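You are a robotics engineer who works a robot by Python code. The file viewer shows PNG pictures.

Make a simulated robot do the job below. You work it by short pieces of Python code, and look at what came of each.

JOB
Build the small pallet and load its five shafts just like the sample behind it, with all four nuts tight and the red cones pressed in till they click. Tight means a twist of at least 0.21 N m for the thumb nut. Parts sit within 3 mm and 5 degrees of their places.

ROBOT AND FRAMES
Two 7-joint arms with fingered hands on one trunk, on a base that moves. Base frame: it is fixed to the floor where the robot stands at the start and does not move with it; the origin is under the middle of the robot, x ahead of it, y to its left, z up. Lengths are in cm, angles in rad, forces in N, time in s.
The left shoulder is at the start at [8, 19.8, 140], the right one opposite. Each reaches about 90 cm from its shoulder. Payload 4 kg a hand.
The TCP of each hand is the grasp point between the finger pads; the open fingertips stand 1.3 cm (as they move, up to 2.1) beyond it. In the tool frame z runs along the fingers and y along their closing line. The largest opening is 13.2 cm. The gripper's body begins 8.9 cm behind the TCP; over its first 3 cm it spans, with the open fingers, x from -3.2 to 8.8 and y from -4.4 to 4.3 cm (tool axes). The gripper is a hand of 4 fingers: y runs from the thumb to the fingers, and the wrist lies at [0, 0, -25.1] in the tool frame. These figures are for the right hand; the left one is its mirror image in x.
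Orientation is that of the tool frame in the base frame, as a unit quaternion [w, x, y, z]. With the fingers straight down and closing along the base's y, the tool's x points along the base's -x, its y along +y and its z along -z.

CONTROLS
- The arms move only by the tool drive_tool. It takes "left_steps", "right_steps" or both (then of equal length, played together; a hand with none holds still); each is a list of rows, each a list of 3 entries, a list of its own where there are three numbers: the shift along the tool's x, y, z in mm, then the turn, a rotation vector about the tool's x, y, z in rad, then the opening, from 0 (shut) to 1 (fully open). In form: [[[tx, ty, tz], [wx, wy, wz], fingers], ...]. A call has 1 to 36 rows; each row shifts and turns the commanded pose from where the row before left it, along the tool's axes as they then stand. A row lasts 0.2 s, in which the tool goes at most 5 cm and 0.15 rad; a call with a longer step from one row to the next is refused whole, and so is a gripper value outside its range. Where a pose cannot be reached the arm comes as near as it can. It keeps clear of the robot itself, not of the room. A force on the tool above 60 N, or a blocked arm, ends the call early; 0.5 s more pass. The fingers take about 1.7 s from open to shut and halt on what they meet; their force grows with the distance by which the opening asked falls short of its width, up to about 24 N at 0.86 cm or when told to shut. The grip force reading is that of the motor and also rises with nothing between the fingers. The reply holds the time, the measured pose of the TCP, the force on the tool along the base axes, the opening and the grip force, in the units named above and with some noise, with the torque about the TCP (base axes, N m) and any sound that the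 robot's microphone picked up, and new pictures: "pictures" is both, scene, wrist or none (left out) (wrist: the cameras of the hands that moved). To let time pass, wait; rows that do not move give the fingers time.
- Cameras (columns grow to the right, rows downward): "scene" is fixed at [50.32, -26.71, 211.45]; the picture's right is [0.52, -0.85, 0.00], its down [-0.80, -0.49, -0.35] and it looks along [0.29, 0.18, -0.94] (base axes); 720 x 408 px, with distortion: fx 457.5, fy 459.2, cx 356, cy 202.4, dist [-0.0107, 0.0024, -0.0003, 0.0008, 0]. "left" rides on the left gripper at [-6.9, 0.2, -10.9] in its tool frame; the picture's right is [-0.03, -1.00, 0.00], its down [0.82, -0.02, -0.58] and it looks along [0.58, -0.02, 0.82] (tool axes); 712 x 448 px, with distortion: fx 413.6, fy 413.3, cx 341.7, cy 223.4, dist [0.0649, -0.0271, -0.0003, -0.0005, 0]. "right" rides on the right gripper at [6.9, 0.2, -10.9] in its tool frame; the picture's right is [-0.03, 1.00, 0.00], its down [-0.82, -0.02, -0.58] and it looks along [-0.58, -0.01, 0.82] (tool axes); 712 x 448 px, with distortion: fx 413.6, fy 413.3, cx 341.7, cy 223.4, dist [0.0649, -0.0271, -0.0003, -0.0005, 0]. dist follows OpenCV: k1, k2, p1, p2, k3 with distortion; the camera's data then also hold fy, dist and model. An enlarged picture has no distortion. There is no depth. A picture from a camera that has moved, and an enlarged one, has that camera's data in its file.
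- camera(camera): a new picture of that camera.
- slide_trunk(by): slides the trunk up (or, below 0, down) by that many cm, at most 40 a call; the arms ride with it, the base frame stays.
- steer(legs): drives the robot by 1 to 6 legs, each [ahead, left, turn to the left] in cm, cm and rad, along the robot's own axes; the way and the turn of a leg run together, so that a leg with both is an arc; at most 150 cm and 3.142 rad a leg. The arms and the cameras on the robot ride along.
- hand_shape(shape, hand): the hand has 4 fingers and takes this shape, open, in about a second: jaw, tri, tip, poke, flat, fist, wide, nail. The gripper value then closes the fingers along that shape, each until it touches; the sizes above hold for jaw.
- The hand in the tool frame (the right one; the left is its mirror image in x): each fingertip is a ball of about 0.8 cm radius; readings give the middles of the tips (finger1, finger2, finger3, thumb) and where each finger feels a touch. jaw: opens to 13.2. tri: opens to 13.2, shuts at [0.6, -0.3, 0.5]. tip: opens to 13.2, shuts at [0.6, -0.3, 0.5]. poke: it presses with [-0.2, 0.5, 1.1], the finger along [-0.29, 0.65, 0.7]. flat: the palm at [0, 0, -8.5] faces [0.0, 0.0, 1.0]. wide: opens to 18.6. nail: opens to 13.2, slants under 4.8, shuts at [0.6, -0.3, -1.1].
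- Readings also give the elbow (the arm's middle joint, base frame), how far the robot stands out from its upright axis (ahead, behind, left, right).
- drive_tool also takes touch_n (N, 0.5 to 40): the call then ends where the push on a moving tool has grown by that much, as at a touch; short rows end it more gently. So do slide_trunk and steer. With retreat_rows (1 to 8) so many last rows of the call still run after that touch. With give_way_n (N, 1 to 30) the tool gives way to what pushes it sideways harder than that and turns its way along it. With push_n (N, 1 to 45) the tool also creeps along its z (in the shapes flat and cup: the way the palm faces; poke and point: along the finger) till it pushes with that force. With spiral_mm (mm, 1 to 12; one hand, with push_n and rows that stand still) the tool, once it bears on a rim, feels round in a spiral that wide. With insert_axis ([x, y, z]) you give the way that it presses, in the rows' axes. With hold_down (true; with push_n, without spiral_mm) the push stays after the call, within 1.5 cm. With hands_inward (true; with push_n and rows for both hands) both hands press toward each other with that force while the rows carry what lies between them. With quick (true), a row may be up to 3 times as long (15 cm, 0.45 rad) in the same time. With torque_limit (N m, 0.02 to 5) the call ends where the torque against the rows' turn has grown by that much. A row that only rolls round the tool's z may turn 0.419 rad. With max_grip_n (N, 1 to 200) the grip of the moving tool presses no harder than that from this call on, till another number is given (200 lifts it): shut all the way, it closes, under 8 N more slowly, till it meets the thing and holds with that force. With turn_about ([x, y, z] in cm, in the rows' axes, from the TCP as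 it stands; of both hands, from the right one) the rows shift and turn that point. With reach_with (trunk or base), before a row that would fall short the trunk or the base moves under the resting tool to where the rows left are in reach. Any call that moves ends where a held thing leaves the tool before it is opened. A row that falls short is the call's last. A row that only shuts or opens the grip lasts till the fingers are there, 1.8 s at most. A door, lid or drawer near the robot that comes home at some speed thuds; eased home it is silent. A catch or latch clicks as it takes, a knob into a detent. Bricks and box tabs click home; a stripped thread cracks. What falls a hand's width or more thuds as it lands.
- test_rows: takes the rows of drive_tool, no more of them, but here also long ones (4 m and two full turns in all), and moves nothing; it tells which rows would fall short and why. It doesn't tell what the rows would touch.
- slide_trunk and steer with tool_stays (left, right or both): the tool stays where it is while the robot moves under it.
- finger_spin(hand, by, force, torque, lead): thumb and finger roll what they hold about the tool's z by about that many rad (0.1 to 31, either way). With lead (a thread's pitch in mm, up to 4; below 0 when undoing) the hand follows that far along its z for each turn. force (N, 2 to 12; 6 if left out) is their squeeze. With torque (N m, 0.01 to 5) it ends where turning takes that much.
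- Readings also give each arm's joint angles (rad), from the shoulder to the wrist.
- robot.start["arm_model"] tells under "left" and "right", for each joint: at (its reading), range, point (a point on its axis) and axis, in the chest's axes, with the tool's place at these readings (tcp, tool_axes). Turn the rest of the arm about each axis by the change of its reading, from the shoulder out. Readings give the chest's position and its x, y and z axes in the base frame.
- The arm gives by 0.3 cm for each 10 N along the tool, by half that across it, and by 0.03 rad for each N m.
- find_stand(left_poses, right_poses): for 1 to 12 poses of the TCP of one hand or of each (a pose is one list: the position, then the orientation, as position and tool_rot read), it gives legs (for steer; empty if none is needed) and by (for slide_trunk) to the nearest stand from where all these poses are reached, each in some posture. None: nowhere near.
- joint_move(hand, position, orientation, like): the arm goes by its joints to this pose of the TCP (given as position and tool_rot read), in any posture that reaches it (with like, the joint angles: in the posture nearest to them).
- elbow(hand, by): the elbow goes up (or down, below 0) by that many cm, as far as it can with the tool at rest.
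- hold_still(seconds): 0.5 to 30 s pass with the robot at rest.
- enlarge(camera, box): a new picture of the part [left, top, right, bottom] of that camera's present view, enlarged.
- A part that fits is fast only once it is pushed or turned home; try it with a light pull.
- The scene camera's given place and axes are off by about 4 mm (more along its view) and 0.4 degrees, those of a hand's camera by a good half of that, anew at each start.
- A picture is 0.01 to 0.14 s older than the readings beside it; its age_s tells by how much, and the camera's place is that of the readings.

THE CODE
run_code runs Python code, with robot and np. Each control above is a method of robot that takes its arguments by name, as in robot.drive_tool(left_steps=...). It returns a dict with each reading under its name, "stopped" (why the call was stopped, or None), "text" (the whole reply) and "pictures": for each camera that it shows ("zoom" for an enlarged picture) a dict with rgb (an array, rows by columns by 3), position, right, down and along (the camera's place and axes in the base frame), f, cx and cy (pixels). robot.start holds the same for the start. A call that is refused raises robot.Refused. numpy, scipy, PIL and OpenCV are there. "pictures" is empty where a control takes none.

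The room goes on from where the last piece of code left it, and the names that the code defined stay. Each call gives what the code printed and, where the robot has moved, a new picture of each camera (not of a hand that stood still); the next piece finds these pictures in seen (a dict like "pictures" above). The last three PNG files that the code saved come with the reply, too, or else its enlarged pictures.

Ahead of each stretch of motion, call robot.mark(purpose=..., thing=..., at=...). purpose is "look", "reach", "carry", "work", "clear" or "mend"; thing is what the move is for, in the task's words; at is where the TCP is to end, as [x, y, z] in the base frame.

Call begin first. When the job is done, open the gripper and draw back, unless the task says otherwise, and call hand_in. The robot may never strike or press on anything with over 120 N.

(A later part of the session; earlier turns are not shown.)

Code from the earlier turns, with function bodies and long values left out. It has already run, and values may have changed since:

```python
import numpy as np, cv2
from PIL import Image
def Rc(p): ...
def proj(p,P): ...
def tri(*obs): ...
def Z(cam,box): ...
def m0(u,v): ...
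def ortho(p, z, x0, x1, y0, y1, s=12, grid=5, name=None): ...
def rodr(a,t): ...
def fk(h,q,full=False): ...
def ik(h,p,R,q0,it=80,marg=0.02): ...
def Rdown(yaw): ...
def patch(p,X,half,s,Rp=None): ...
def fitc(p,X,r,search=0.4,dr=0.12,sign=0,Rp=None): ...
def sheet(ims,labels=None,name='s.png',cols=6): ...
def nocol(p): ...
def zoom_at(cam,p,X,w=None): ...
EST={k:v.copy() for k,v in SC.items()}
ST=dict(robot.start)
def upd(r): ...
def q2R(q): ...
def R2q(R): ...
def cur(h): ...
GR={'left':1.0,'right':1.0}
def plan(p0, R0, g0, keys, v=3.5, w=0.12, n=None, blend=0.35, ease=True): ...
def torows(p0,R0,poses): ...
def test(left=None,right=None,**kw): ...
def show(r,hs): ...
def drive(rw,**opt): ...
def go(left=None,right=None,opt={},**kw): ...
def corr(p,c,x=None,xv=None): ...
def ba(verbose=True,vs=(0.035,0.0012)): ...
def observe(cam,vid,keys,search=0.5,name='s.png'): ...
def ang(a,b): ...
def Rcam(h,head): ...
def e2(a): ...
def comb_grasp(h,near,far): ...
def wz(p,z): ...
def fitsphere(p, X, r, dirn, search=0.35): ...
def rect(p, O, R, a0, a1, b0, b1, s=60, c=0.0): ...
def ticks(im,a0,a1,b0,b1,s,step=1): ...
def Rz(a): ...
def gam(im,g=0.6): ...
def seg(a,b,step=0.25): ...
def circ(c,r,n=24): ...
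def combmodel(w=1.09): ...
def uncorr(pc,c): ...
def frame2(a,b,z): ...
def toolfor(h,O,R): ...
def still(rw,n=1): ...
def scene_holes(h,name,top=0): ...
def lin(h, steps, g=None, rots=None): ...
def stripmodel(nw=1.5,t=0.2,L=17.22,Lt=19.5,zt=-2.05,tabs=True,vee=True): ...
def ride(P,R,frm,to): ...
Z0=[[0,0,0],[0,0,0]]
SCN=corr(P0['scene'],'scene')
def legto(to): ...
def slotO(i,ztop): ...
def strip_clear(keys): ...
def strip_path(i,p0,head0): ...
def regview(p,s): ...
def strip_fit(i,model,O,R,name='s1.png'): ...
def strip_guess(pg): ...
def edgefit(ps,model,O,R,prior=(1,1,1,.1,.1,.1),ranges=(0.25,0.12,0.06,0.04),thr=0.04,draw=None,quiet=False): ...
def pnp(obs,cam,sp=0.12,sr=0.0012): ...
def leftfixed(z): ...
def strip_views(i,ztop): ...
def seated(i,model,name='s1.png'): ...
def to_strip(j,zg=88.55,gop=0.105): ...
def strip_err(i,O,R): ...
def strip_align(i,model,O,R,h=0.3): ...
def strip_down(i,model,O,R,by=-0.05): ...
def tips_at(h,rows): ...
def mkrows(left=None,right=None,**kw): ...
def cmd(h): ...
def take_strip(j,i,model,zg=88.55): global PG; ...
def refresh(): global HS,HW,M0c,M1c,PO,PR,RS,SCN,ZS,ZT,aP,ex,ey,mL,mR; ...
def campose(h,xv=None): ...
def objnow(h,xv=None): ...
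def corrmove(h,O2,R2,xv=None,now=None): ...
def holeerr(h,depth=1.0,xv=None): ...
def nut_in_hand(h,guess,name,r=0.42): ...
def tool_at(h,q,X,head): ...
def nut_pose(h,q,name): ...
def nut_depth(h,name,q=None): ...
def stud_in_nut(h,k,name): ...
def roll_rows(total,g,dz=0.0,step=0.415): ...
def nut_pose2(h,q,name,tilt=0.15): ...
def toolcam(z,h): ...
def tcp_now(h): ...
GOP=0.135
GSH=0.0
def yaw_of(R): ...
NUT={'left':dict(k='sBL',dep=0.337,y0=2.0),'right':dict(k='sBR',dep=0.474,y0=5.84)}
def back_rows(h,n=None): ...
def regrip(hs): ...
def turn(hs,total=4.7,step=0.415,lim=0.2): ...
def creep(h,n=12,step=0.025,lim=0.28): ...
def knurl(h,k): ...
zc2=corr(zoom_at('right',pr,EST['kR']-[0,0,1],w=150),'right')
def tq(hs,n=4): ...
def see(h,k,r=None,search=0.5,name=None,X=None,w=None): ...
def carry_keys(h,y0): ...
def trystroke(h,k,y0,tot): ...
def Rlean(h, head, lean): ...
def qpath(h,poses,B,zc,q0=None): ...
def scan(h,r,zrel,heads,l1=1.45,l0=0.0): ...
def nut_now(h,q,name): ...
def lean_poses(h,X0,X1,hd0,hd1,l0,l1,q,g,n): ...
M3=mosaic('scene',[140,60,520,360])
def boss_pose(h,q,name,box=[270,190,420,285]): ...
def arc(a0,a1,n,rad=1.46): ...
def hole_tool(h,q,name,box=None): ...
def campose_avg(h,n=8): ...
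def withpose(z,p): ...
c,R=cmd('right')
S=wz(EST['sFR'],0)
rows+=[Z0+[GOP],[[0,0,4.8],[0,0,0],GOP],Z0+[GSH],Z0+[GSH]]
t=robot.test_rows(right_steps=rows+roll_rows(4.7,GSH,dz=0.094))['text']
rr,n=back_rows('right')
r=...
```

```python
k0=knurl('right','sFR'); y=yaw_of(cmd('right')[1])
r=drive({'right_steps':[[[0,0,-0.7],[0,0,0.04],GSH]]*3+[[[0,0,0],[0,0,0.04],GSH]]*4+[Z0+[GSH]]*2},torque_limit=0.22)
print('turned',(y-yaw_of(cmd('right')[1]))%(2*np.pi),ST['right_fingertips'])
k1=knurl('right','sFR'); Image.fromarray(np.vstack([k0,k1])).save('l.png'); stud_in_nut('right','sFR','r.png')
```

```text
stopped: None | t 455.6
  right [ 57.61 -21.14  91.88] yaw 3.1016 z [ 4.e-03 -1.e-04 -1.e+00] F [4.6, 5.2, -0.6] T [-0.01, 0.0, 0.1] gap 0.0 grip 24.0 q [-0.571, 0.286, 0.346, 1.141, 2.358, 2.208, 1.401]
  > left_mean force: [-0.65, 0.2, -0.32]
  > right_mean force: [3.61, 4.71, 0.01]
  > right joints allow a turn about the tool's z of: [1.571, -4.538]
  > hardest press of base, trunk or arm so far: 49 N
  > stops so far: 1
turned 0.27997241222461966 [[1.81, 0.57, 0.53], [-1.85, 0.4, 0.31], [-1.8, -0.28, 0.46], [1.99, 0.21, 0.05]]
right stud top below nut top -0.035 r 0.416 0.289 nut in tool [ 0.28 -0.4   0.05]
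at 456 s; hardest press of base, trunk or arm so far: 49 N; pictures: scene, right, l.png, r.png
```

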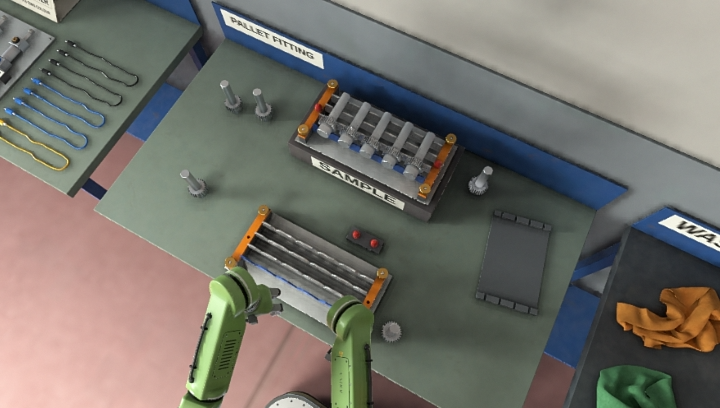

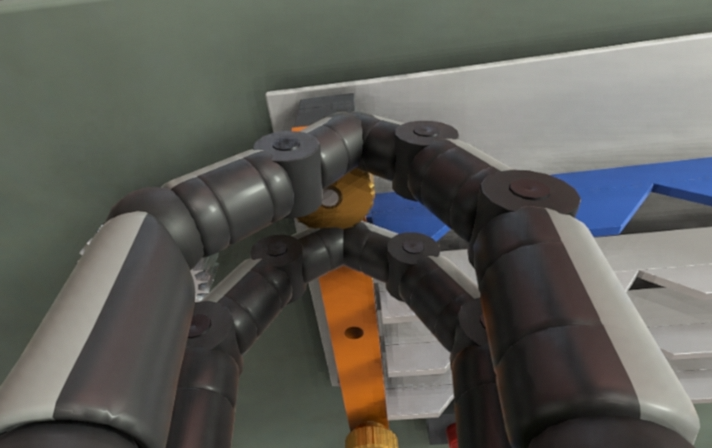

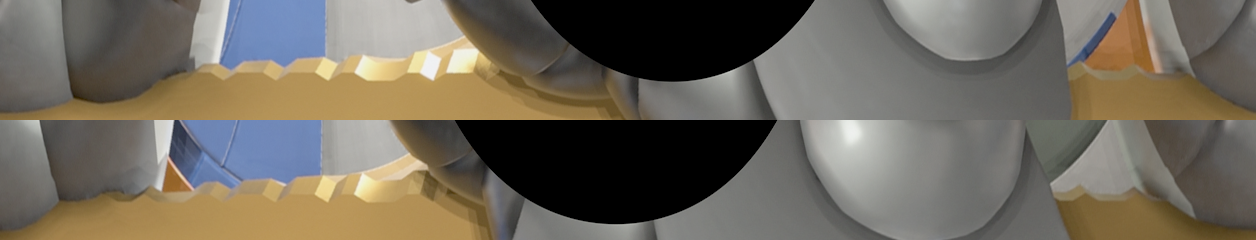

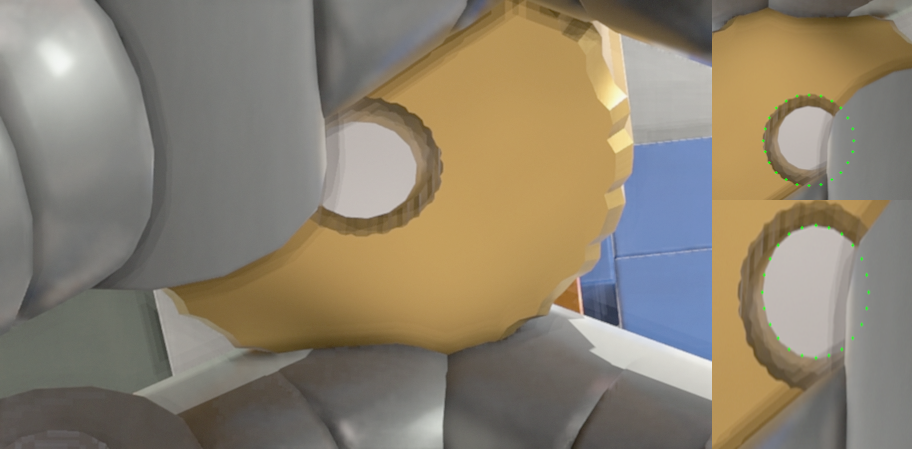

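```python
k0=k1
r=creep('right',n=6,step=0.03,lim=0.25)
k1=knurl('right','sFR'); Image.fromarray(np.vstack([k0,k1])).save('l.png')
```

```text
stopped: None | t 457.3
  right [ 57.65 -21.18  91.89] yaw 2.9251 z [ 0.0016 -0.0042 -1.    ] F [4.0, 4.0, -0.8] T [0.06, 0.03, 0.23] gap 0.0 grip 24.0 q [-0.569, 0.297, 0.328, 1.148, 2.353, 2.217, 1.571]
  > left_mean force: [-0.09, 0.26, 0.13]
  > right_mean force: [4.41, 5.26, -0.01]
  > right joints allow a turn about the tool's z of: [1.396, -4.712]
  > hardest press of base, trunk or arm so far: 49 N
  > stops so far: 1
right turned 0.18 [[1.81, 0.57, 0.53], [-1.76, 0.52, 0.27], [-1.84, -0.06, 0.29], [2.04, 0.07, 0.06]]
at 457 s; hardest press of base, trunk or arm so far: 49 N; pictures: scene, right, l.png
```

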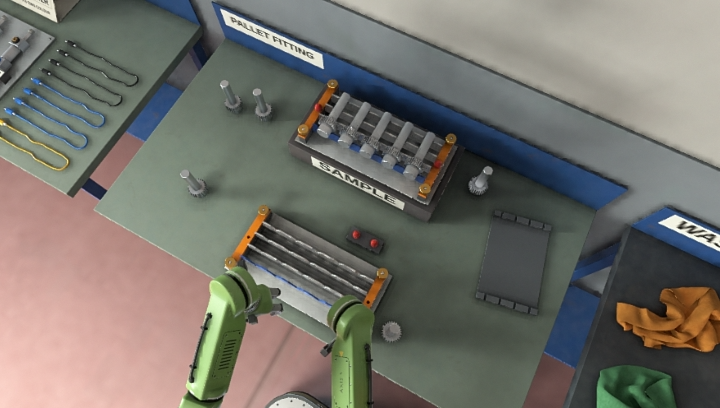

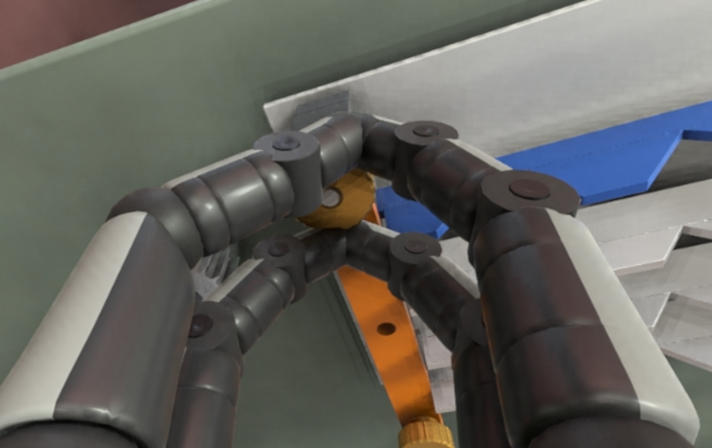

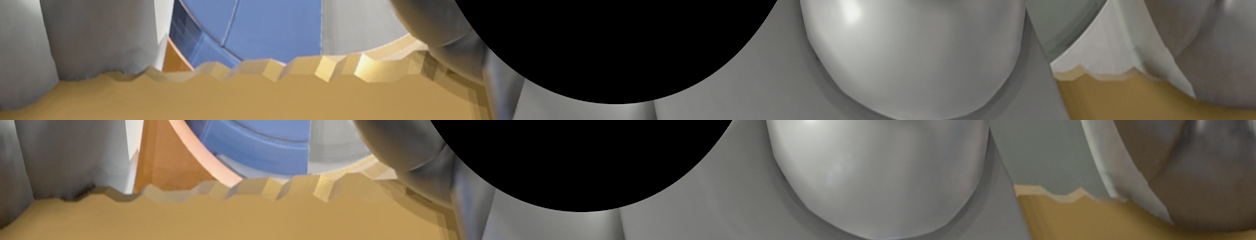

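```python
k0=k1
r=creep('right',n=5,step=0.028,lim=0.2)
k1=knurl('right','sFR'); Image.fromarray(np.vstack([k0,k1])).save('l.png'); tq(['right'],2)
```

```text
stopped: None | t 458.8
  right [ 57.73 -21.19  92.1 ] yaw 2.7876 z [-0.0023 -0.0016 -1.    ] F [5.1, 8.0, -0.6] T [0.0, -0.04, 0.12] gap 0.0 grip 24.0 q [-0.565, 0.304, 0.318, 1.157, 2.351, 2.224, 1.702]
  > left_mean force: [-0.29, 0.41, 0.05]
  > right_mean force: [4.38, 7.05, 0.05]
  > right joints allow a turn about the tool's z of: [1.222, -4.887]
  > hardest press of base, trunk or arm so far: 49 N
  > stops so far: 1
right turned 0.14 [[1.81, 0.57, 0.53], [-1.76, 0.52, 0.27], [-1.84, -0.06, 0.29], [2.03, 0.17, 0.16]]
{'right': ([0.15, 0.15], np.float64(0.15))}
at 460 s; hardest press of base, trunk or arm so far: 49 N; pictures: scene, right, l.png
```

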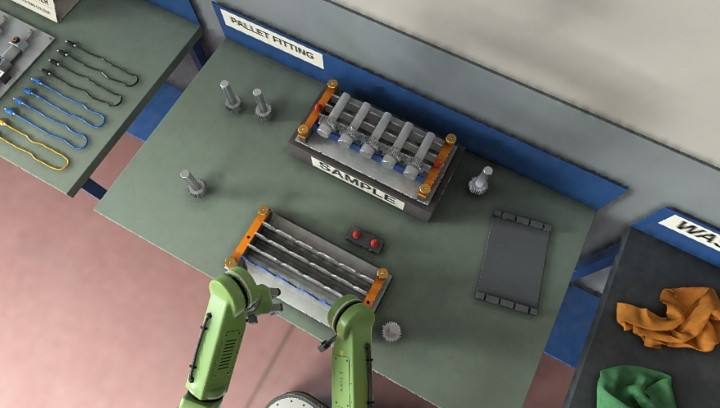

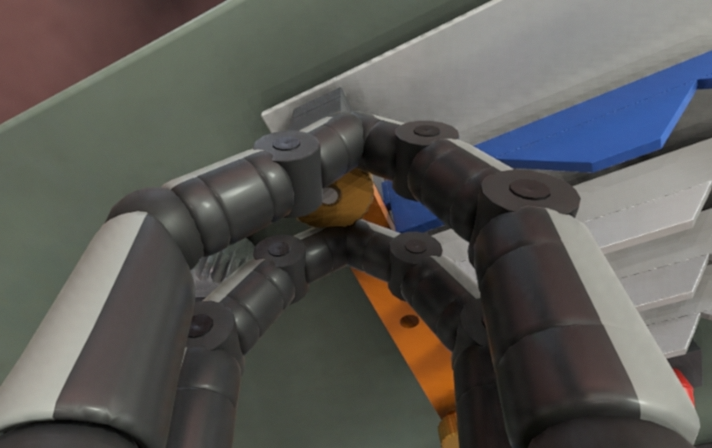

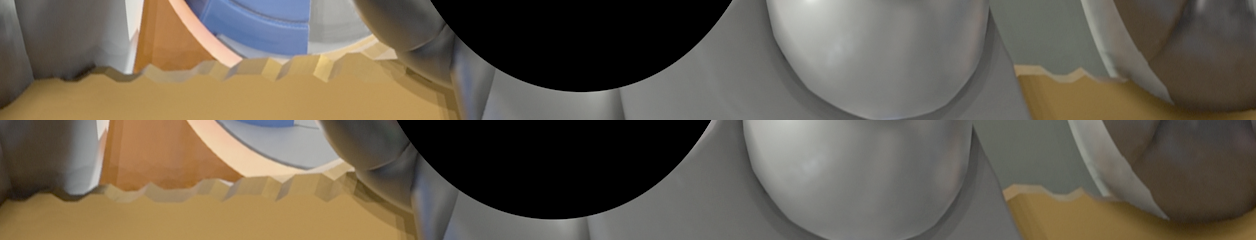

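```python
c,R=cmd('right'); S=wz(EST['sFR'],0)
ps=[(c,R,0.08),(wz(c*0.5+S*0.5,92.55),Rdown(2.70),GOP),(wz(S,92.6),Rdown(2.56),GOP),(wz(S,92.3),Rdown(2.42),GOP),(wz(S,91.75),Rdown(2.33),GOP)]
r=drive({'right_steps':torows(c,R,ps)+[Z0+[GSH]]*4})
print(ST['right_fingertips']); stud_in_nut('right','sFR','r.png')
```

```text
stopped: None | t 464.7
  right [ 57.59 -21.53  91.78] yaw 2.3342 z [-6.3e-03  5.0e-04 -1.0e+00] F [3.1, -1.1, 0.1] T [0.11, 0.09, 0.07] gap 0.0 grip 23.8 q [-0.564, 0.318, 0.271, 1.189, 2.353, 2.225, 2.154]
  > left_mean force: [-0.08, 0.13, -0.03]
  > right_mean force: [1.18, -0.38, 0.11]
  > right_touch: [[1.61, 0.37, 0.38], [-1.42, 0.13, 0.31], [-1.46, -0.21, 0.38], -]
  > right joints allow a turn about the tool's z of: [0.873, -5.236]
  > hardest press of base, trunk or arm so far: 49 N
  > stops so far: 1
[[1.8, 0.42, 0.33], [-1.82, 0.28, 0.37], [-1.81, -0.21, 0.23], [1.99, -0.53, 0.43]]
right stud top below nut top -0.040 r 0.418 0.29 nut in tool [ 0.19 -0.07 -0.04]
at 465 s; hardest press of base, trunk or arm so far: 49 N; pictures: scene, right, r.png
```

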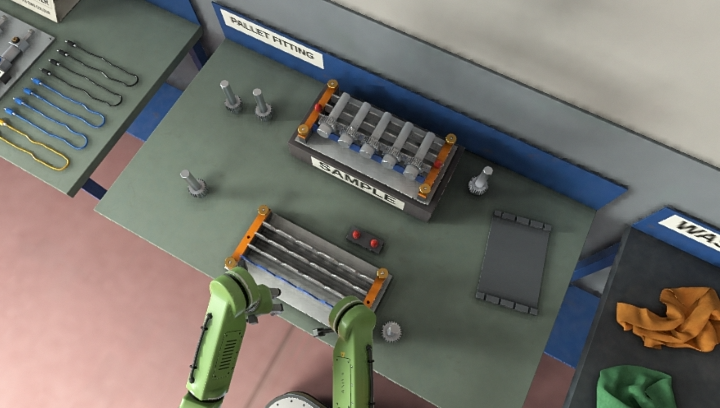

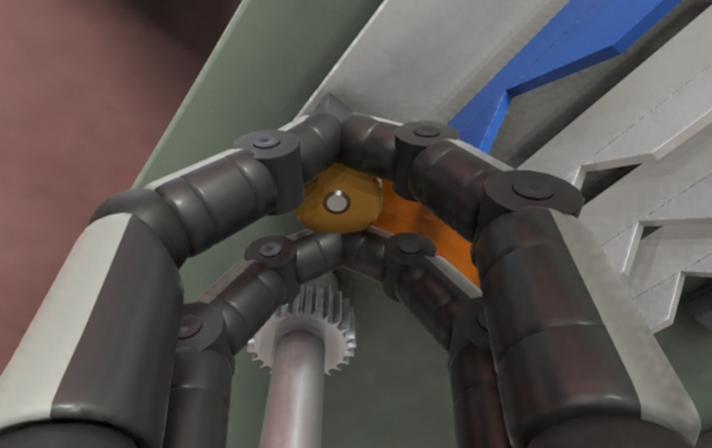

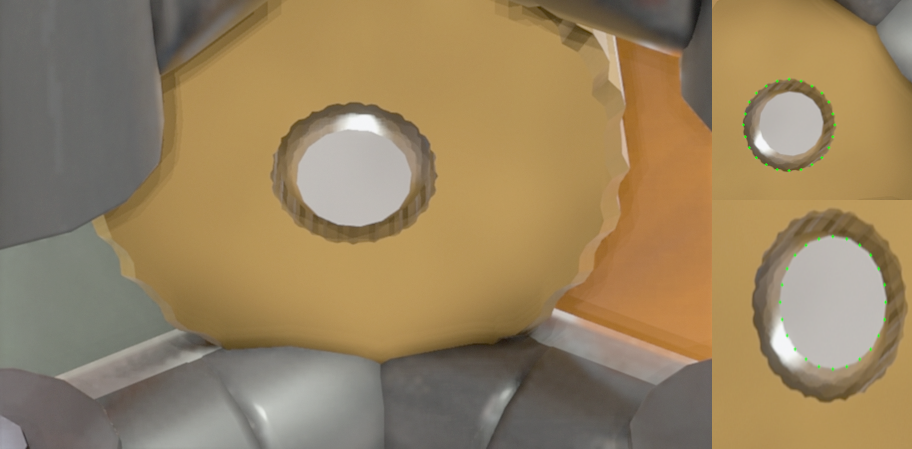

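```python
k0=knurl('right','sFR')
r=creep('right',n=7,step=0.03,lim=0.28)
k1=knurl('right','sFR'); Image.fromarray(np.vstack([k0,k1])).save('l.png'); tq(['right'],1)
```

```text
stopped: None | t 466.6
  right [ 57.77 -21.45  91.65] yaw 2.1239 z [ 2.7e-03  8.0e-04 -1.0e+00] F [6.8, 0.7, 0.1] T [0.06, 0.01, 0.12] gap 0.0 grip 24.5 q [-0.567, 0.323, 0.253, 1.206, 2.349, 2.22, 2.367]
  > left_mean force: [-0.08, 0.52, 0.33]
  > right_mean force: [6.24, -0.21, -0.25]
  > right joints allow a turn about the tool's z of: [0.524, -5.585]
  > hardest press of base, trunk or arm so far: 49 N
  > stops so far: 1
right turned 0.21 [[1.74, 0.32, 0.46], [-1.85, 0.43, 0.35], [-1.78, -0.14, 0.24], [2.04, -0.26, 0.17]]
{'right': ([0.1], np.float64(0.1))}
at 467 s; hardest press of base, trunk or arm so far: 49 N; pictures: scene, right, l.png
```

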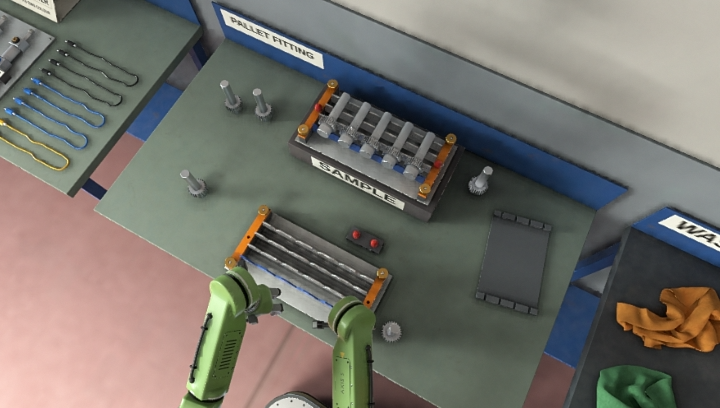

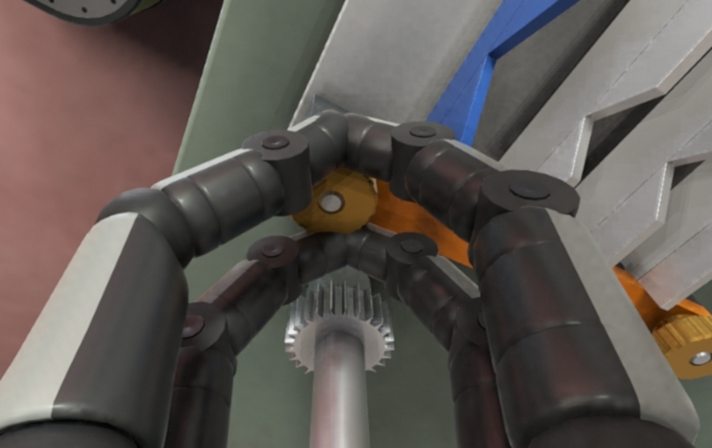

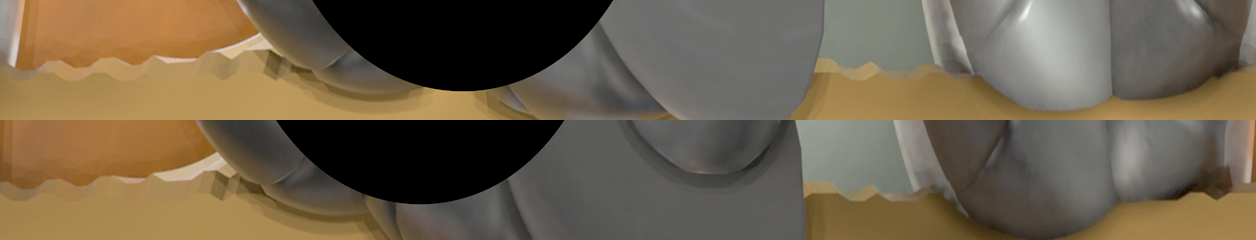

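```python
c,R=cmd('right'); S=wz(EST['sFR'],0); yb=3.9
Pp,Rp=tool_at('right',np.array([-1.82,0,0]),wz(S,91.8),yb)
rows=[Z0+[GOP]]+torows(c,R,[(wz(S,92.75),Rdown(yaw_of(R)+0.1),GOP)])
n=4; rows+=[[[0,0,0],[0,0,-(yb-yaw_of(R)-0.3)/n],GOP]]*(n-1)+[[[0,0,0],[0,0,-(yb-yaw_of(R)-0.3)/n],0.22]]
rows+=torows(wz(S,92.75),Rdown(yb-0.2),[(wz(S*0.7+Pp*0.3,92.75),Rdown(yb-0.1),0.3),(wz(Pp,92.7),Rp,0.3),(wz(Pp,92.1),Rp,0.3),(Pp,Rp,0.3)])
t=robot.test_rows(right_steps=rows)['text']; print(t)
r=drive({'right_steps':rows})
zt0=toolcam(robot.camera(camera='right')['pictures']['right'],'right'); P,R=cur('right')
zt=toolcam(zoom_at('right',zt0,np.array([-1.8,0,0.]),w=150),'right'); Xt,rt,ov=fitc(zt,np.array([-1.8,0,P[2]-91.83]),0.42,search=0.4,dr=0.03); print(Xt,rt)
Image.fromarray(np.hstack([gam(zt['rgb'],0.7)[:400],cv2.resize(ov,(400,400))])).save('r.png')
```

```text
every row is in reach
right fingertips at the last pose, as now bent (base frame): [[54.6, -23.8, 91.4], [57.3, -21.3, 91.4], [57.7, -21.7, 91.6], [54.9, -24.3, 91.6]]
stopped: None | t 470.9
  right [ 56.12 -22.88  91.66] yaw -2.3836 z [ 0.0022  0.0052 -1.    ] F [-0.2, 0.6, -0.1] T [0.01, 0.03, -0.01] gap 3.95 grip 0.1 q [-0.557, 0.171, 0.459, 1.148, 2.354, 2.22, 0.585]
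  > right joints allow a turn about the tool's z of: [2.443, -3.665]
  > hardest press of base, trunk or arm so far: 49 N
  > stops so far: 1
[-1.68968649 -0.02101973 -0.17      ] 0.42357368654946126
at 471 s; hardest press of base, trunk or arm so far: 49 N; pictures: scene, right, r.png
```

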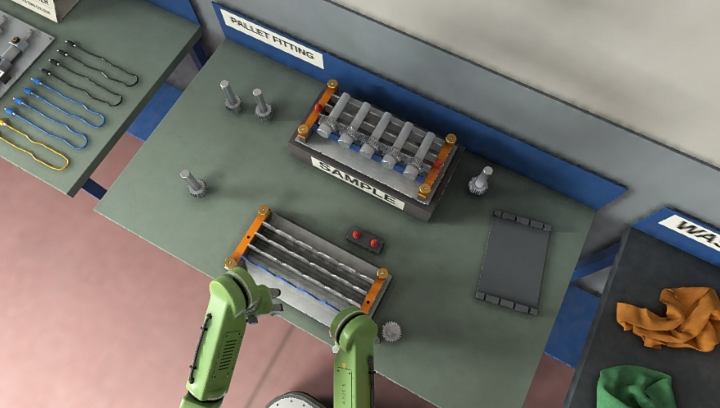

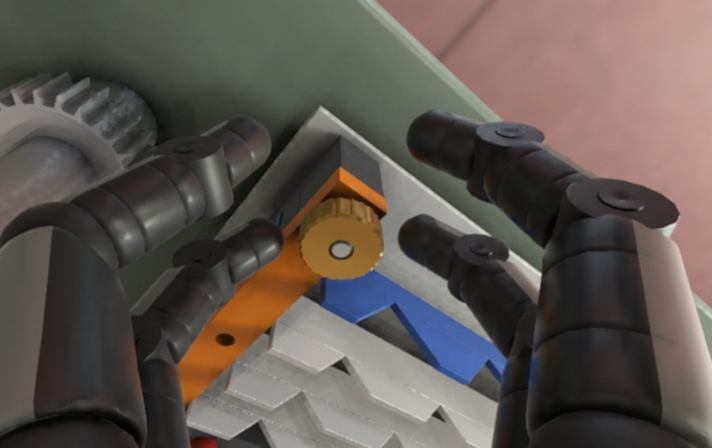

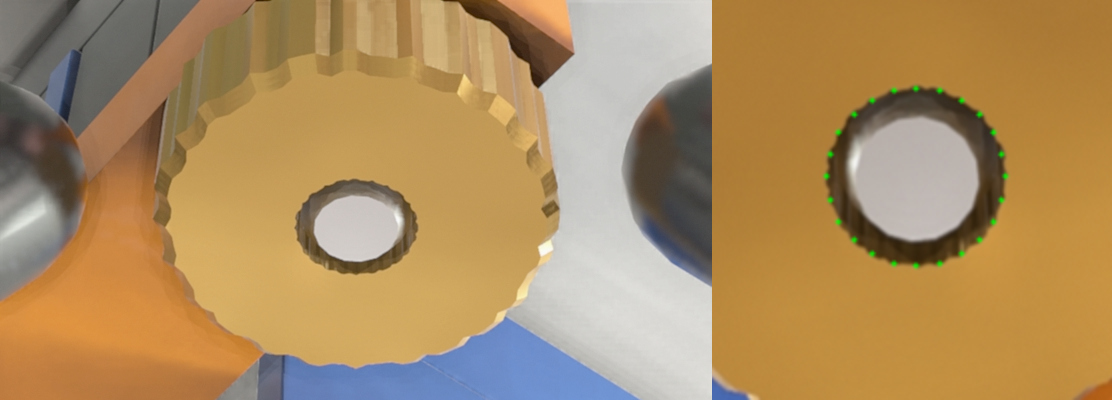

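```python
def Tstud(h,k):
    P,R=cur(h); r_=(P-EST[k])/100; F=np.array(ST.get(h+'_mean force',ST[h+'_ft_force'])); return ST[h+'_torque'][2]+r_[0]*F[1]-r_[1]*F[0]
def twist(h,k,n,step,lim,about):
    r=drive({h+'_steps':[[[0,0,0],[0,0,step],0.0]]*n+[Z0+[0.0]]*3},torque_limit=lim,turn_about=about)
    print('about stud',round(Tstud(h,k),3),ST[h+'_fingertips']); return r
r=drive({'right_steps':[Z0+[0.0]]*6}); print(round(Tstud('right','sFR'),3),ST['right_fingertips'])
k0=knurl('right','sFR')
r=twist('right','sFR',6,0.03,0.28,[-1.78,0,0])
k1=knurl('right','sFR'); Image.fromarray(np.vstack([k0,k1])).save('l.png')
```

```text
stopped: None | t 477.1
  right [ 56.27 -22.73  91.73] yaw -2.3854 z [ 0.  0. -1.] F [-0.2, -0.5, -0.9] T [-0.03, 0.03, -0.08] gap 0.78 grip 24.2 q [-0.557, 0.173, 0.457, 1.147, 2.354, 2.218, 0.588]
  > left_mean force: [0.02, -0.07, -0.04]
  > right_mean force: [0.1, 0.05, -1.26]
  > right_touch: [-, [-1.8, 1.39, 0.45], [-1.87, -1.35, 0.41], -]
  > right joints allow a turn about the tool's z of: [2.443, -3.665]
  > hardest press of base, trunk or arm so far: 49 N
  > stops so far: 1
-0.079 [[1.83, 0.57, 0.46], [-1.78, 1.91, 0.39], [-1.83, -1.86, 0.4], [1.81, -0.31, 0.4]]
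stopped: None | t 480.7
  right [ 56.16 -22.5   91.76] yaw -2.5594 z [ 0.  0. -1.] F [-1.6, 1.2, -1.9] T [0.0, 0.05, 0.17] gap 0.77 grip 23.8 q [-0.564, 0.183, 0.438, 1.159, 2.349, 2.225, 0.763]
  > left_mean force: [-0.03, -0.06, -0.06]
  > right_mean force: [-0.67, 0.0, -1.83]
  > right_touch: [-, [-1.78, 1.36, 0.43], [-1.79, -1.44, 0.5], -]
  > right joints allow a turn about the tool's z of: [2.269, -3.84]
  > hardest press of base, trunk or arm so far: 49 N
  > stops so far: 1
about stud 0.164 [[1.83, 0.57, 0.46], [-1.78, 1.91, 0.39], [-1.83, -1.86, 0.4], [1.81, -0.31, 0.4]]
at 481 s; hardest press of base, trunk or arm so far: 49 N; pictures: scene, right, l.png
```

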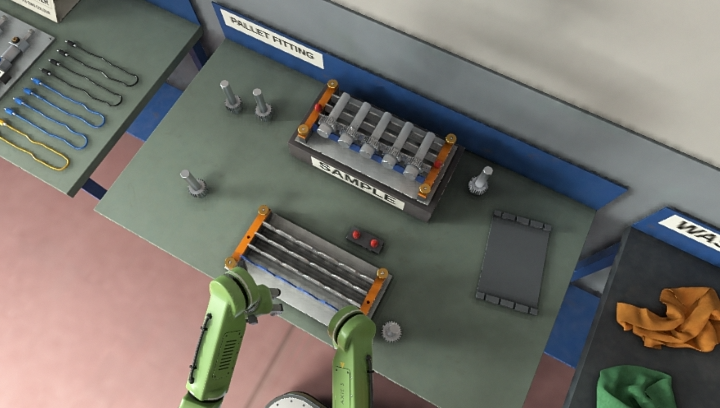

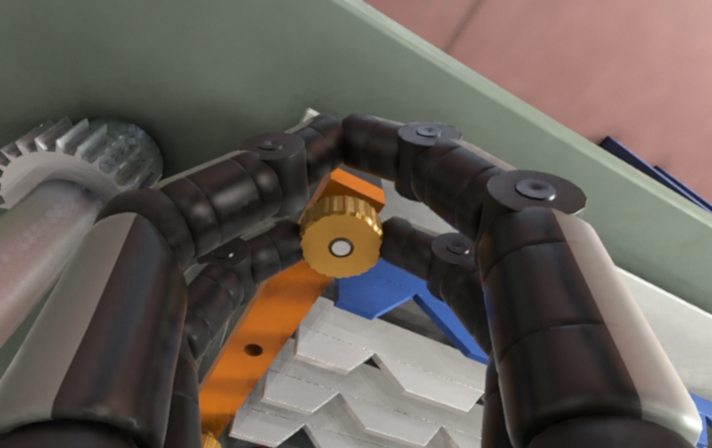

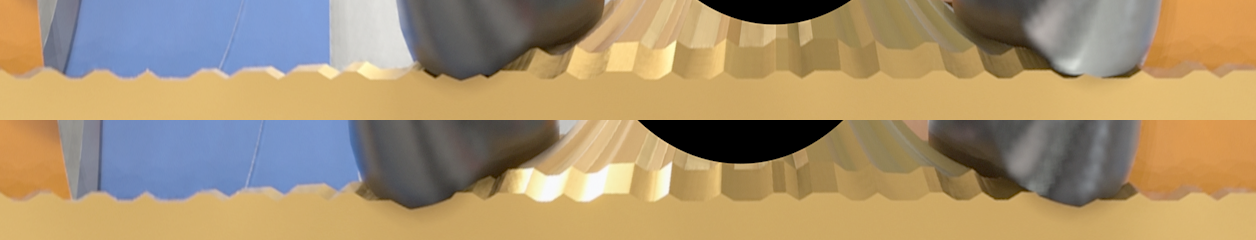

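```python
k0=k1
r=twist('right','sFR',6,0.03,0.2,[-1.78,0,0])
k1=knurl('right','sFR'); Image.fromarray(np.vstack([k0,k1])).save('l.png')
```

```text
stopped: None | t 485.9
  right [ 55.8  -22.29  91.76] yaw -2.7370 z [-2.e-03 -4.e-04 -1.e+00] F [-1.1, -0.2, -3.7] T [-0.03, 0.06, 0.25] gap 0.77 grip 24.2 q [-0.572, 0.19, 0.421, 1.175, 2.342, 2.236, 0.941]
  > left_mean force: [0.01, 0.22, 0.01]
  > right_mean force: [-0.83, -0.33, -3.47]
  > right_touch: [-, [-1.94, 1.42, 0.42], [-1.8, -1.39, 0.36], -]
  > right joints allow a turn about the tool's z of: [2.094, -4.014]
  > hardest press of base, trunk or arm so far: 49 N
  > stops so far: 1
about stud 0.25 [[1.83, 0.57, 0.46], [-1.78, 1.91, 0.39], [-1.83, -1.86, 0.4], [1.81, -0.31, 0.4]]
at 486 s; hardest press of base, trunk or arm so far: 49 N; pictures: scene, right, l.png
```

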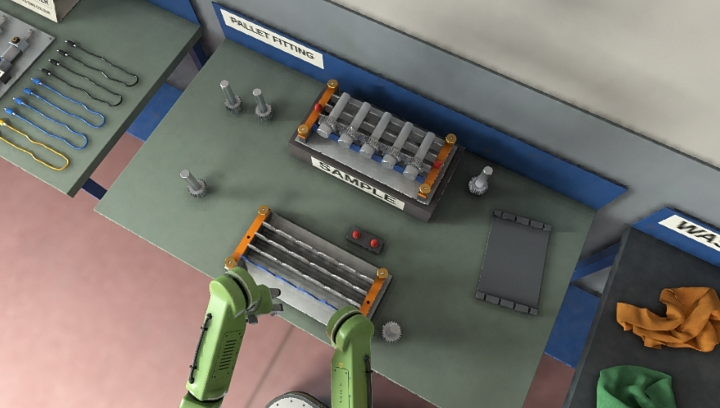

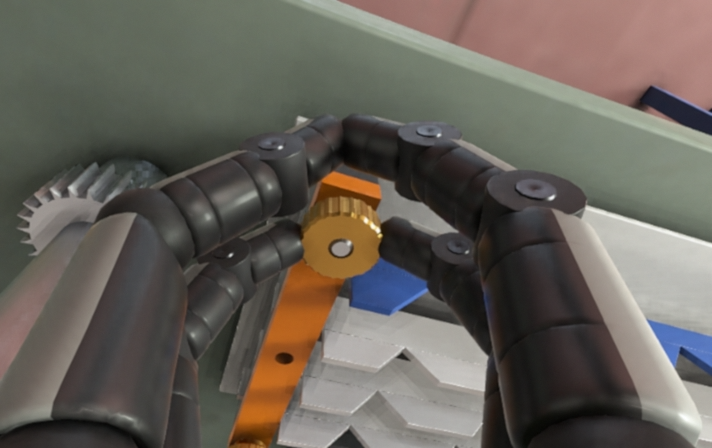

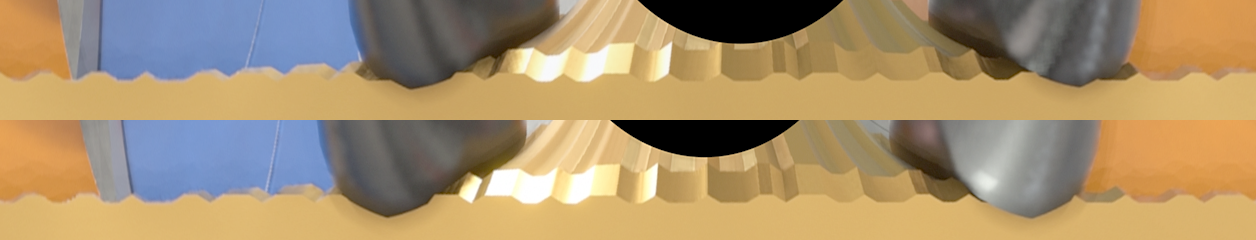

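```python
k0=k1
r=twist('right','sFR',4,0.03,0.2,[-1.78,0,0])
k1=knurl('right','sFR'); Image.fromarray(np.vstack([k0,k1])).save('l.png'); tq(['right'],2)
```

```text
stopped: None | t 490.3
  right [ 55.94 -22.06  91.76] yaw -2.8527 z [-0.0037 -0.0026 -1.    ] F [-2.5, 1.5, -1.3] T [0.0, 0.02, 0.37] gap 0.77 grip 23.7 q [-0.574, 0.201, 0.407, 1.178, 2.34, 2.241, 1.054]
  > left_mean force: [0.05, -0.02, 0.05]
  > right_mean force: [-2.19, 1.8, -1.58]
  > right_touch: [-, [-1.9, 1.43, 0.39], [-1.8, -1.33, 0.41], -]
  > right joints allow a turn about the tool's z of: [1.92, -4.189]
  > hardest press of base, trunk or arm so far: 49 N
  > stops so far: 1
about stud 0.33 [[1.83, 0.57, 0.46], [-1.78, 1.91, 0.39], [-1.83, -1.86, 0.4], [1.81, -0.31, 0.4]]
{'right': ([0.34, 0.36], np.float64(0.35))}
at 493 s; hardest press of base, trunk or arm so far: 49 N; pictures: scene, right, l.png
```

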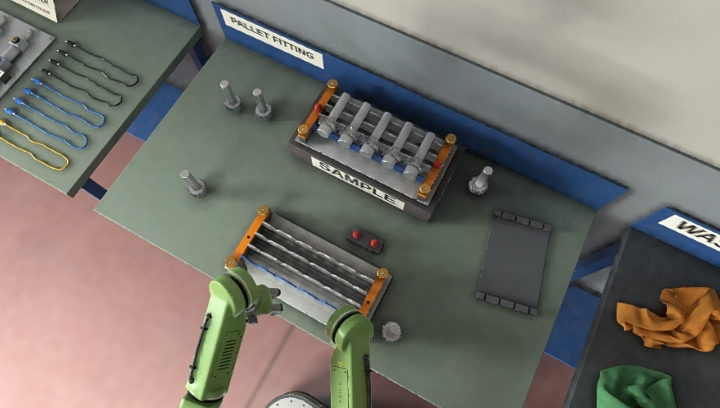

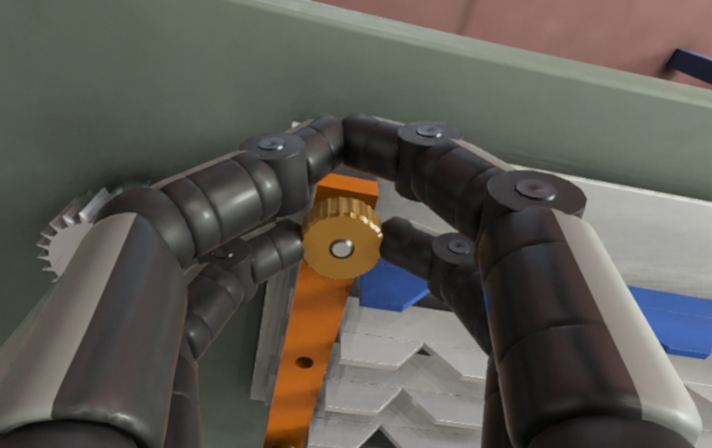

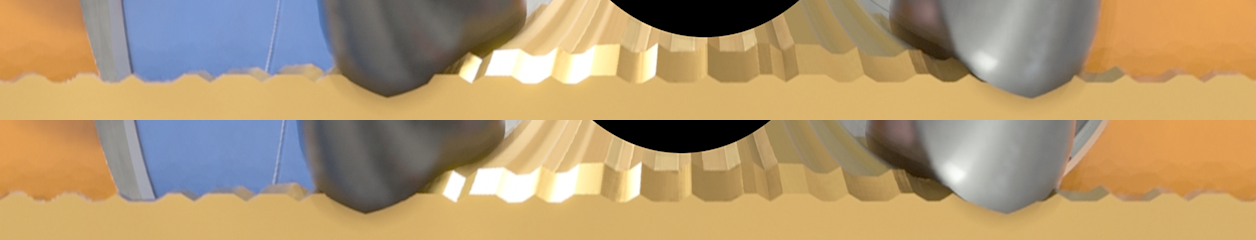

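```python
def side(p,X,half=2.5,s=120,z0=-3.2,z1=0.6):
    d=wz(X-p['position'],0); d/=np.linalg.norm(d); Rv=np.stack([np.cross(d,[0,0,1.]),[0,0,1.],-d],1)
    im=gam(rect(p,X,Rv,-half,half,z0,z1,s),0.7).copy()
    for zz in np.arange(0,z0,-0.5): cv2.line(im,(0,int((z1-zz)*s)),(25,int((z1-zz)*s)),(0,255,0),1); cv2.putText(im,'%.1f'%zz,(28,int((z1-zz)*s)+4),0,0.4,(0,255,0),1)
    return im
Xk,rk,ov=fitc(zc2,EST['kR'],0.36,search=0.3,dr=0.15); print(Xk,rk)
M3c=corr(M3,'scene'); Xk2,rk2,ov2=fitc(M3c,EST['kR'],0.36,search=0.3,dr=0.15); print(Xk2,rk2,tri((zc2,*proj(zc2,Xk)[0]),(M3c,*proj(M3c,Xk2)[0])))
im=gam(zc2['rgb'],0.7).copy()
for rr_,zz,col in((0.4,0,(0,255,0)),(1.0,-1.2,(0,255,255)),(1.0,-2.2,(255,255,0))):
    for u_,v_ in proj(zc2,Xk+circ([0,0,zz],rr_,48)[:,:3]): cv2.circle(im,(int(round(u_)),int(round(v_))),1,col,-1)
Image.fromarray(cv2.resize(im,None,fx=1.6,fy=1.6)).save('a.png')
SL=0.5*(EST['SFL']+EST['SBL']); SRm=0.5*(EST['SFR']+EST['SBR'])
z1=corr(zoom_at('scene',SCN,SL),'scene'); z2=corr(zoom_at('scene',SCN,SRm),'scene')
Image.fromarray(np.hstack([side(z1,SL+[0,0,0.6]),side(z2,SRm+[0,0,0.6])])).save('b.png')
Image.fromarray(gam(patch(M3c,np.array([80.6,-11.2,86.6]),7.5,55),0.7)).save('c.png')
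```

```text
[ 80.81240975 -14.07887249  88.85762757] 0.41657660094705995
[ 80.93836824 -14.04447487  88.85762757] 0.38577974136881693 (array([ 80.99451889, -14.04720365,  88.60153194]), [0.031, 0.031])
at 495 s; hardest press of base, trunk or arm so far: 49 N; pictures: a.png, b.png, c.png
```

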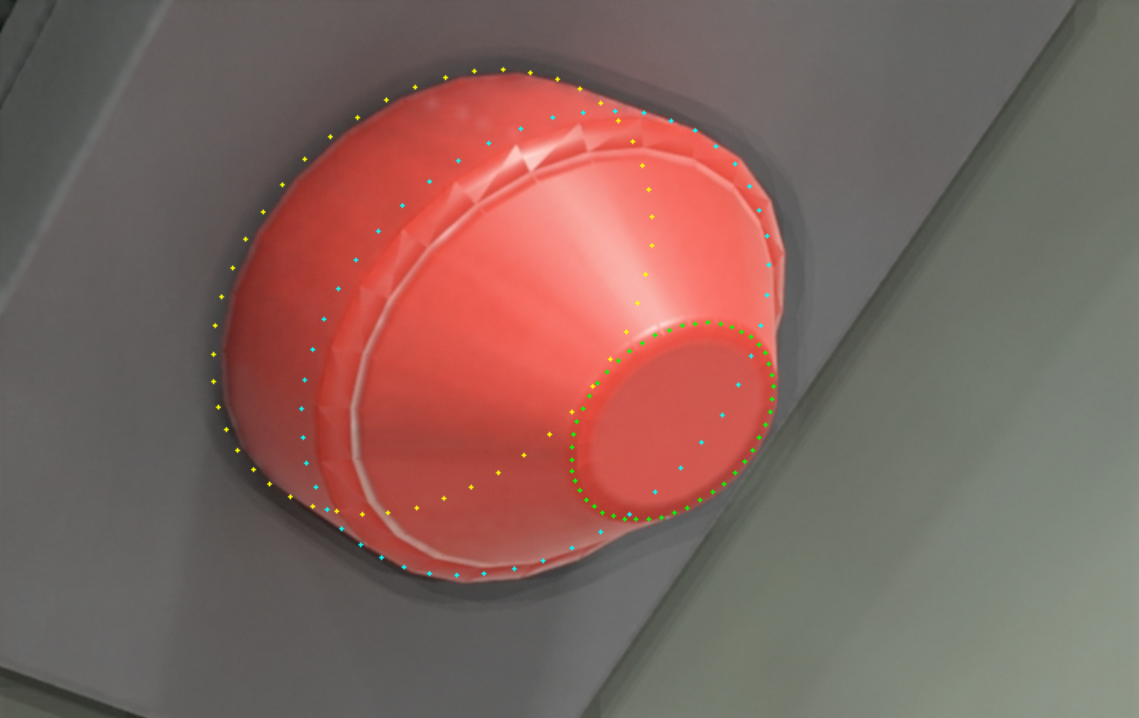

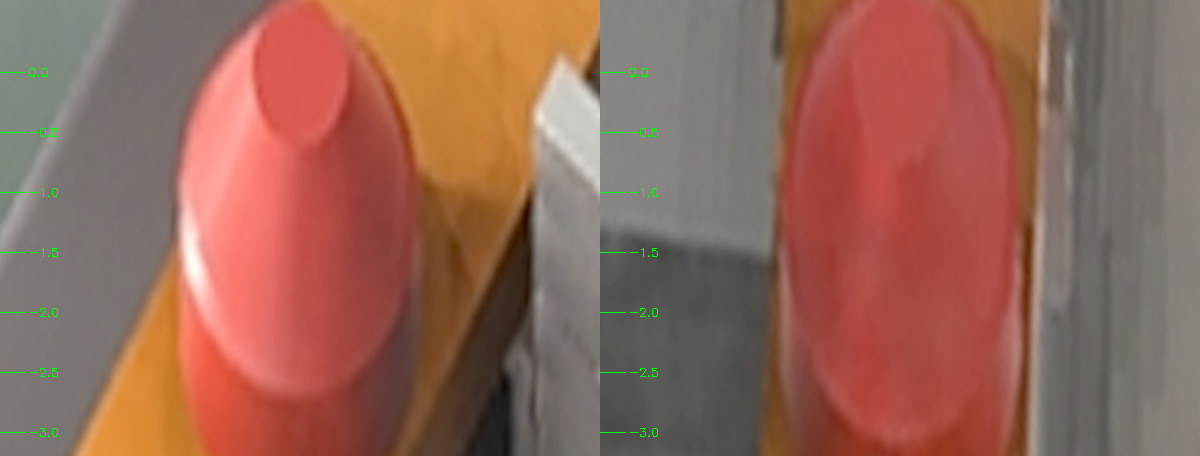

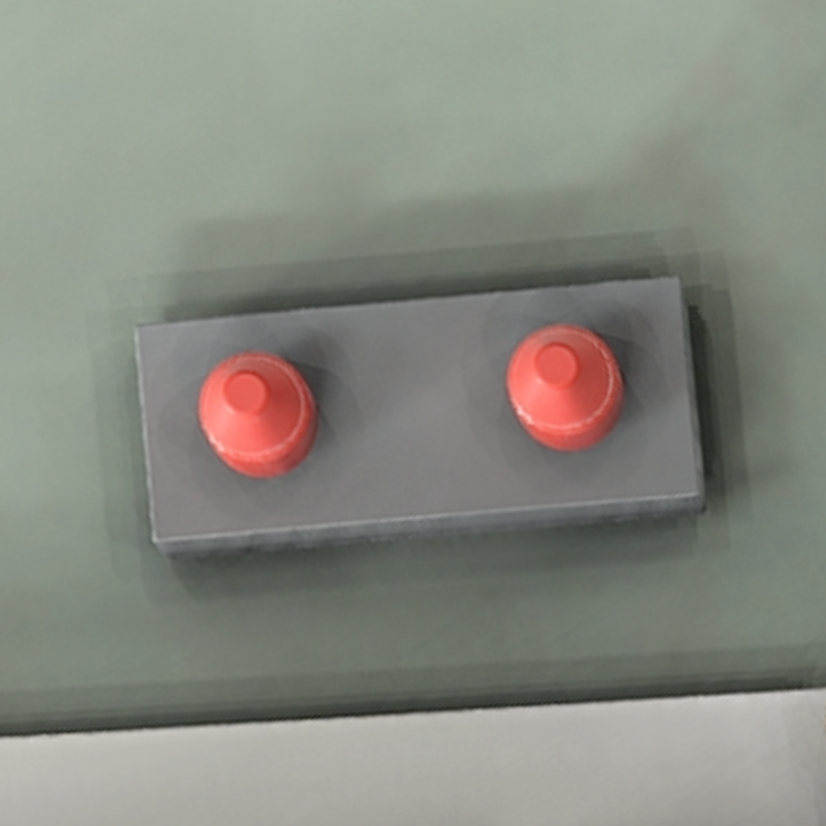

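```python
B0=np.array(ST['robot x, y, heading']); B1=np.array([27,-20,B0[2]]); sh=wz(B0-B1,0); print(sh)
hK=0.075
c,R=cmd('right'); cl,Rl=cmd('left')
kr=[(wz(c,95.5),None,None),([58.5,-19.5,96.5],Rdown(4.1),0.24),(np.array([81.1,-12.2,96])+sh,Rdown(hK-np.pi/2),None)]
kl=[(np.array([76,7,97])+sh,Rcam('left',hK+np.pi/2),0.24)]
pr_=plan(c,R,0.3,kr,n=16); pl_=plan(cl,Rl,GR['left'],kl,n=16)
rw={'right_steps':[Z0+[0.3]]*2+torows(c,R,pr_),'left_steps':[Z0+[GR['left']]]*2+torows(cl,Rl,pl_)}
print(max(np.linalg.norm(x[1]) for x in rw['right_steps']))
t=robot.test_rows(**rw)['text']; print(t)
robot.mark(purpose='reach',thing='red cones',at=[81.1,-15.85,87.9])
if t.startswith('every'):
    r=drive(rw)
    if not r['stopped']:
        r=upd(robot.steer(legs=[legto(B1)])); show(r,['left','right']); print(ST['robot x, y, heading'])
```

```text
[-18.33  -7.72   0.  ]
0.1067155516970001
every row is in reach
left fingertips at the last pose, as now bent (base frame): [[54.9, 0.9, 96.5], [55.1, -2.7, 96.4], [60.5, -2.3, 96.4], [60.3, 1.3, 96.4]]
right fingertips at the last pose, as now bent (base frame): [[62.3, -21.7, 95.6], [60.7, -18.3, 95.6], [64.5, -18.0, 95.6], [63.3, -21.7, 95.6]]
stopped: None | t 502.8
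  right [ 62.85 -19.97  96.13] yaw -1.4986 z [ 0.0029 -0.0027 -1.    ] F [0.9, -0.5, -0.2] T [-0.02, 0.01, 0.0] gap 3.19 grip 0.0 q [-0.539, 0.436, 0.483, 0.824, 2.384, 2.164, -0.286]
  left [57.67 -0.61 96.94] yaw -1.4958 z [-0.004  -0.0072 -1.    ] F [0.3, 0.1, 0.2] T [-0.01, -0.01, -0.01] gap 3.09 grip 0.0 q [0.18, -0.037, 0.644, 1.365, 2.087, 2.597, -1.166]
  > left joints allow a turn about the tool's z of: [2.094, -4.363]
  > right joints allow a turn about the tool's z of: [3.316, -2.793]
  > hardest press of base, trunk or arm so far: 49 N
  > stops so far: 1
stopped: None | t 505.2
  left [75.89  6.86 96.9 ] yaw -1.4958 z [-0.0054 -0.0059 -1.    ] F [0.1, -0.7, -0.6] T [-0.01, 0.0, 0.03] gap 3.09 grip 0.0 q [0.18, -0.037, 0.644, 1.365, 2.087, 2.595, -1.166]
  right [ 81.05 -12.53  96.01] yaw -1.4986 z [ 0.0016 -0.0042 -1.    ] F [0.0, 0.6, 0.6] T [-0.02, -0.03, -0.05] gap 3.19 grip 0.0 q [-0.539, 0.438, 0.483, 0.824, 2.384, 2.164, -0.284]
  > hardest press of base, trunk or arm so far: 49 N
  > stops so far: 1
[26.84, -20.5, 0.005]
at 505 s; hardest press of base, trunk or arm so far: 49 N; pictures: scene, right, left
```

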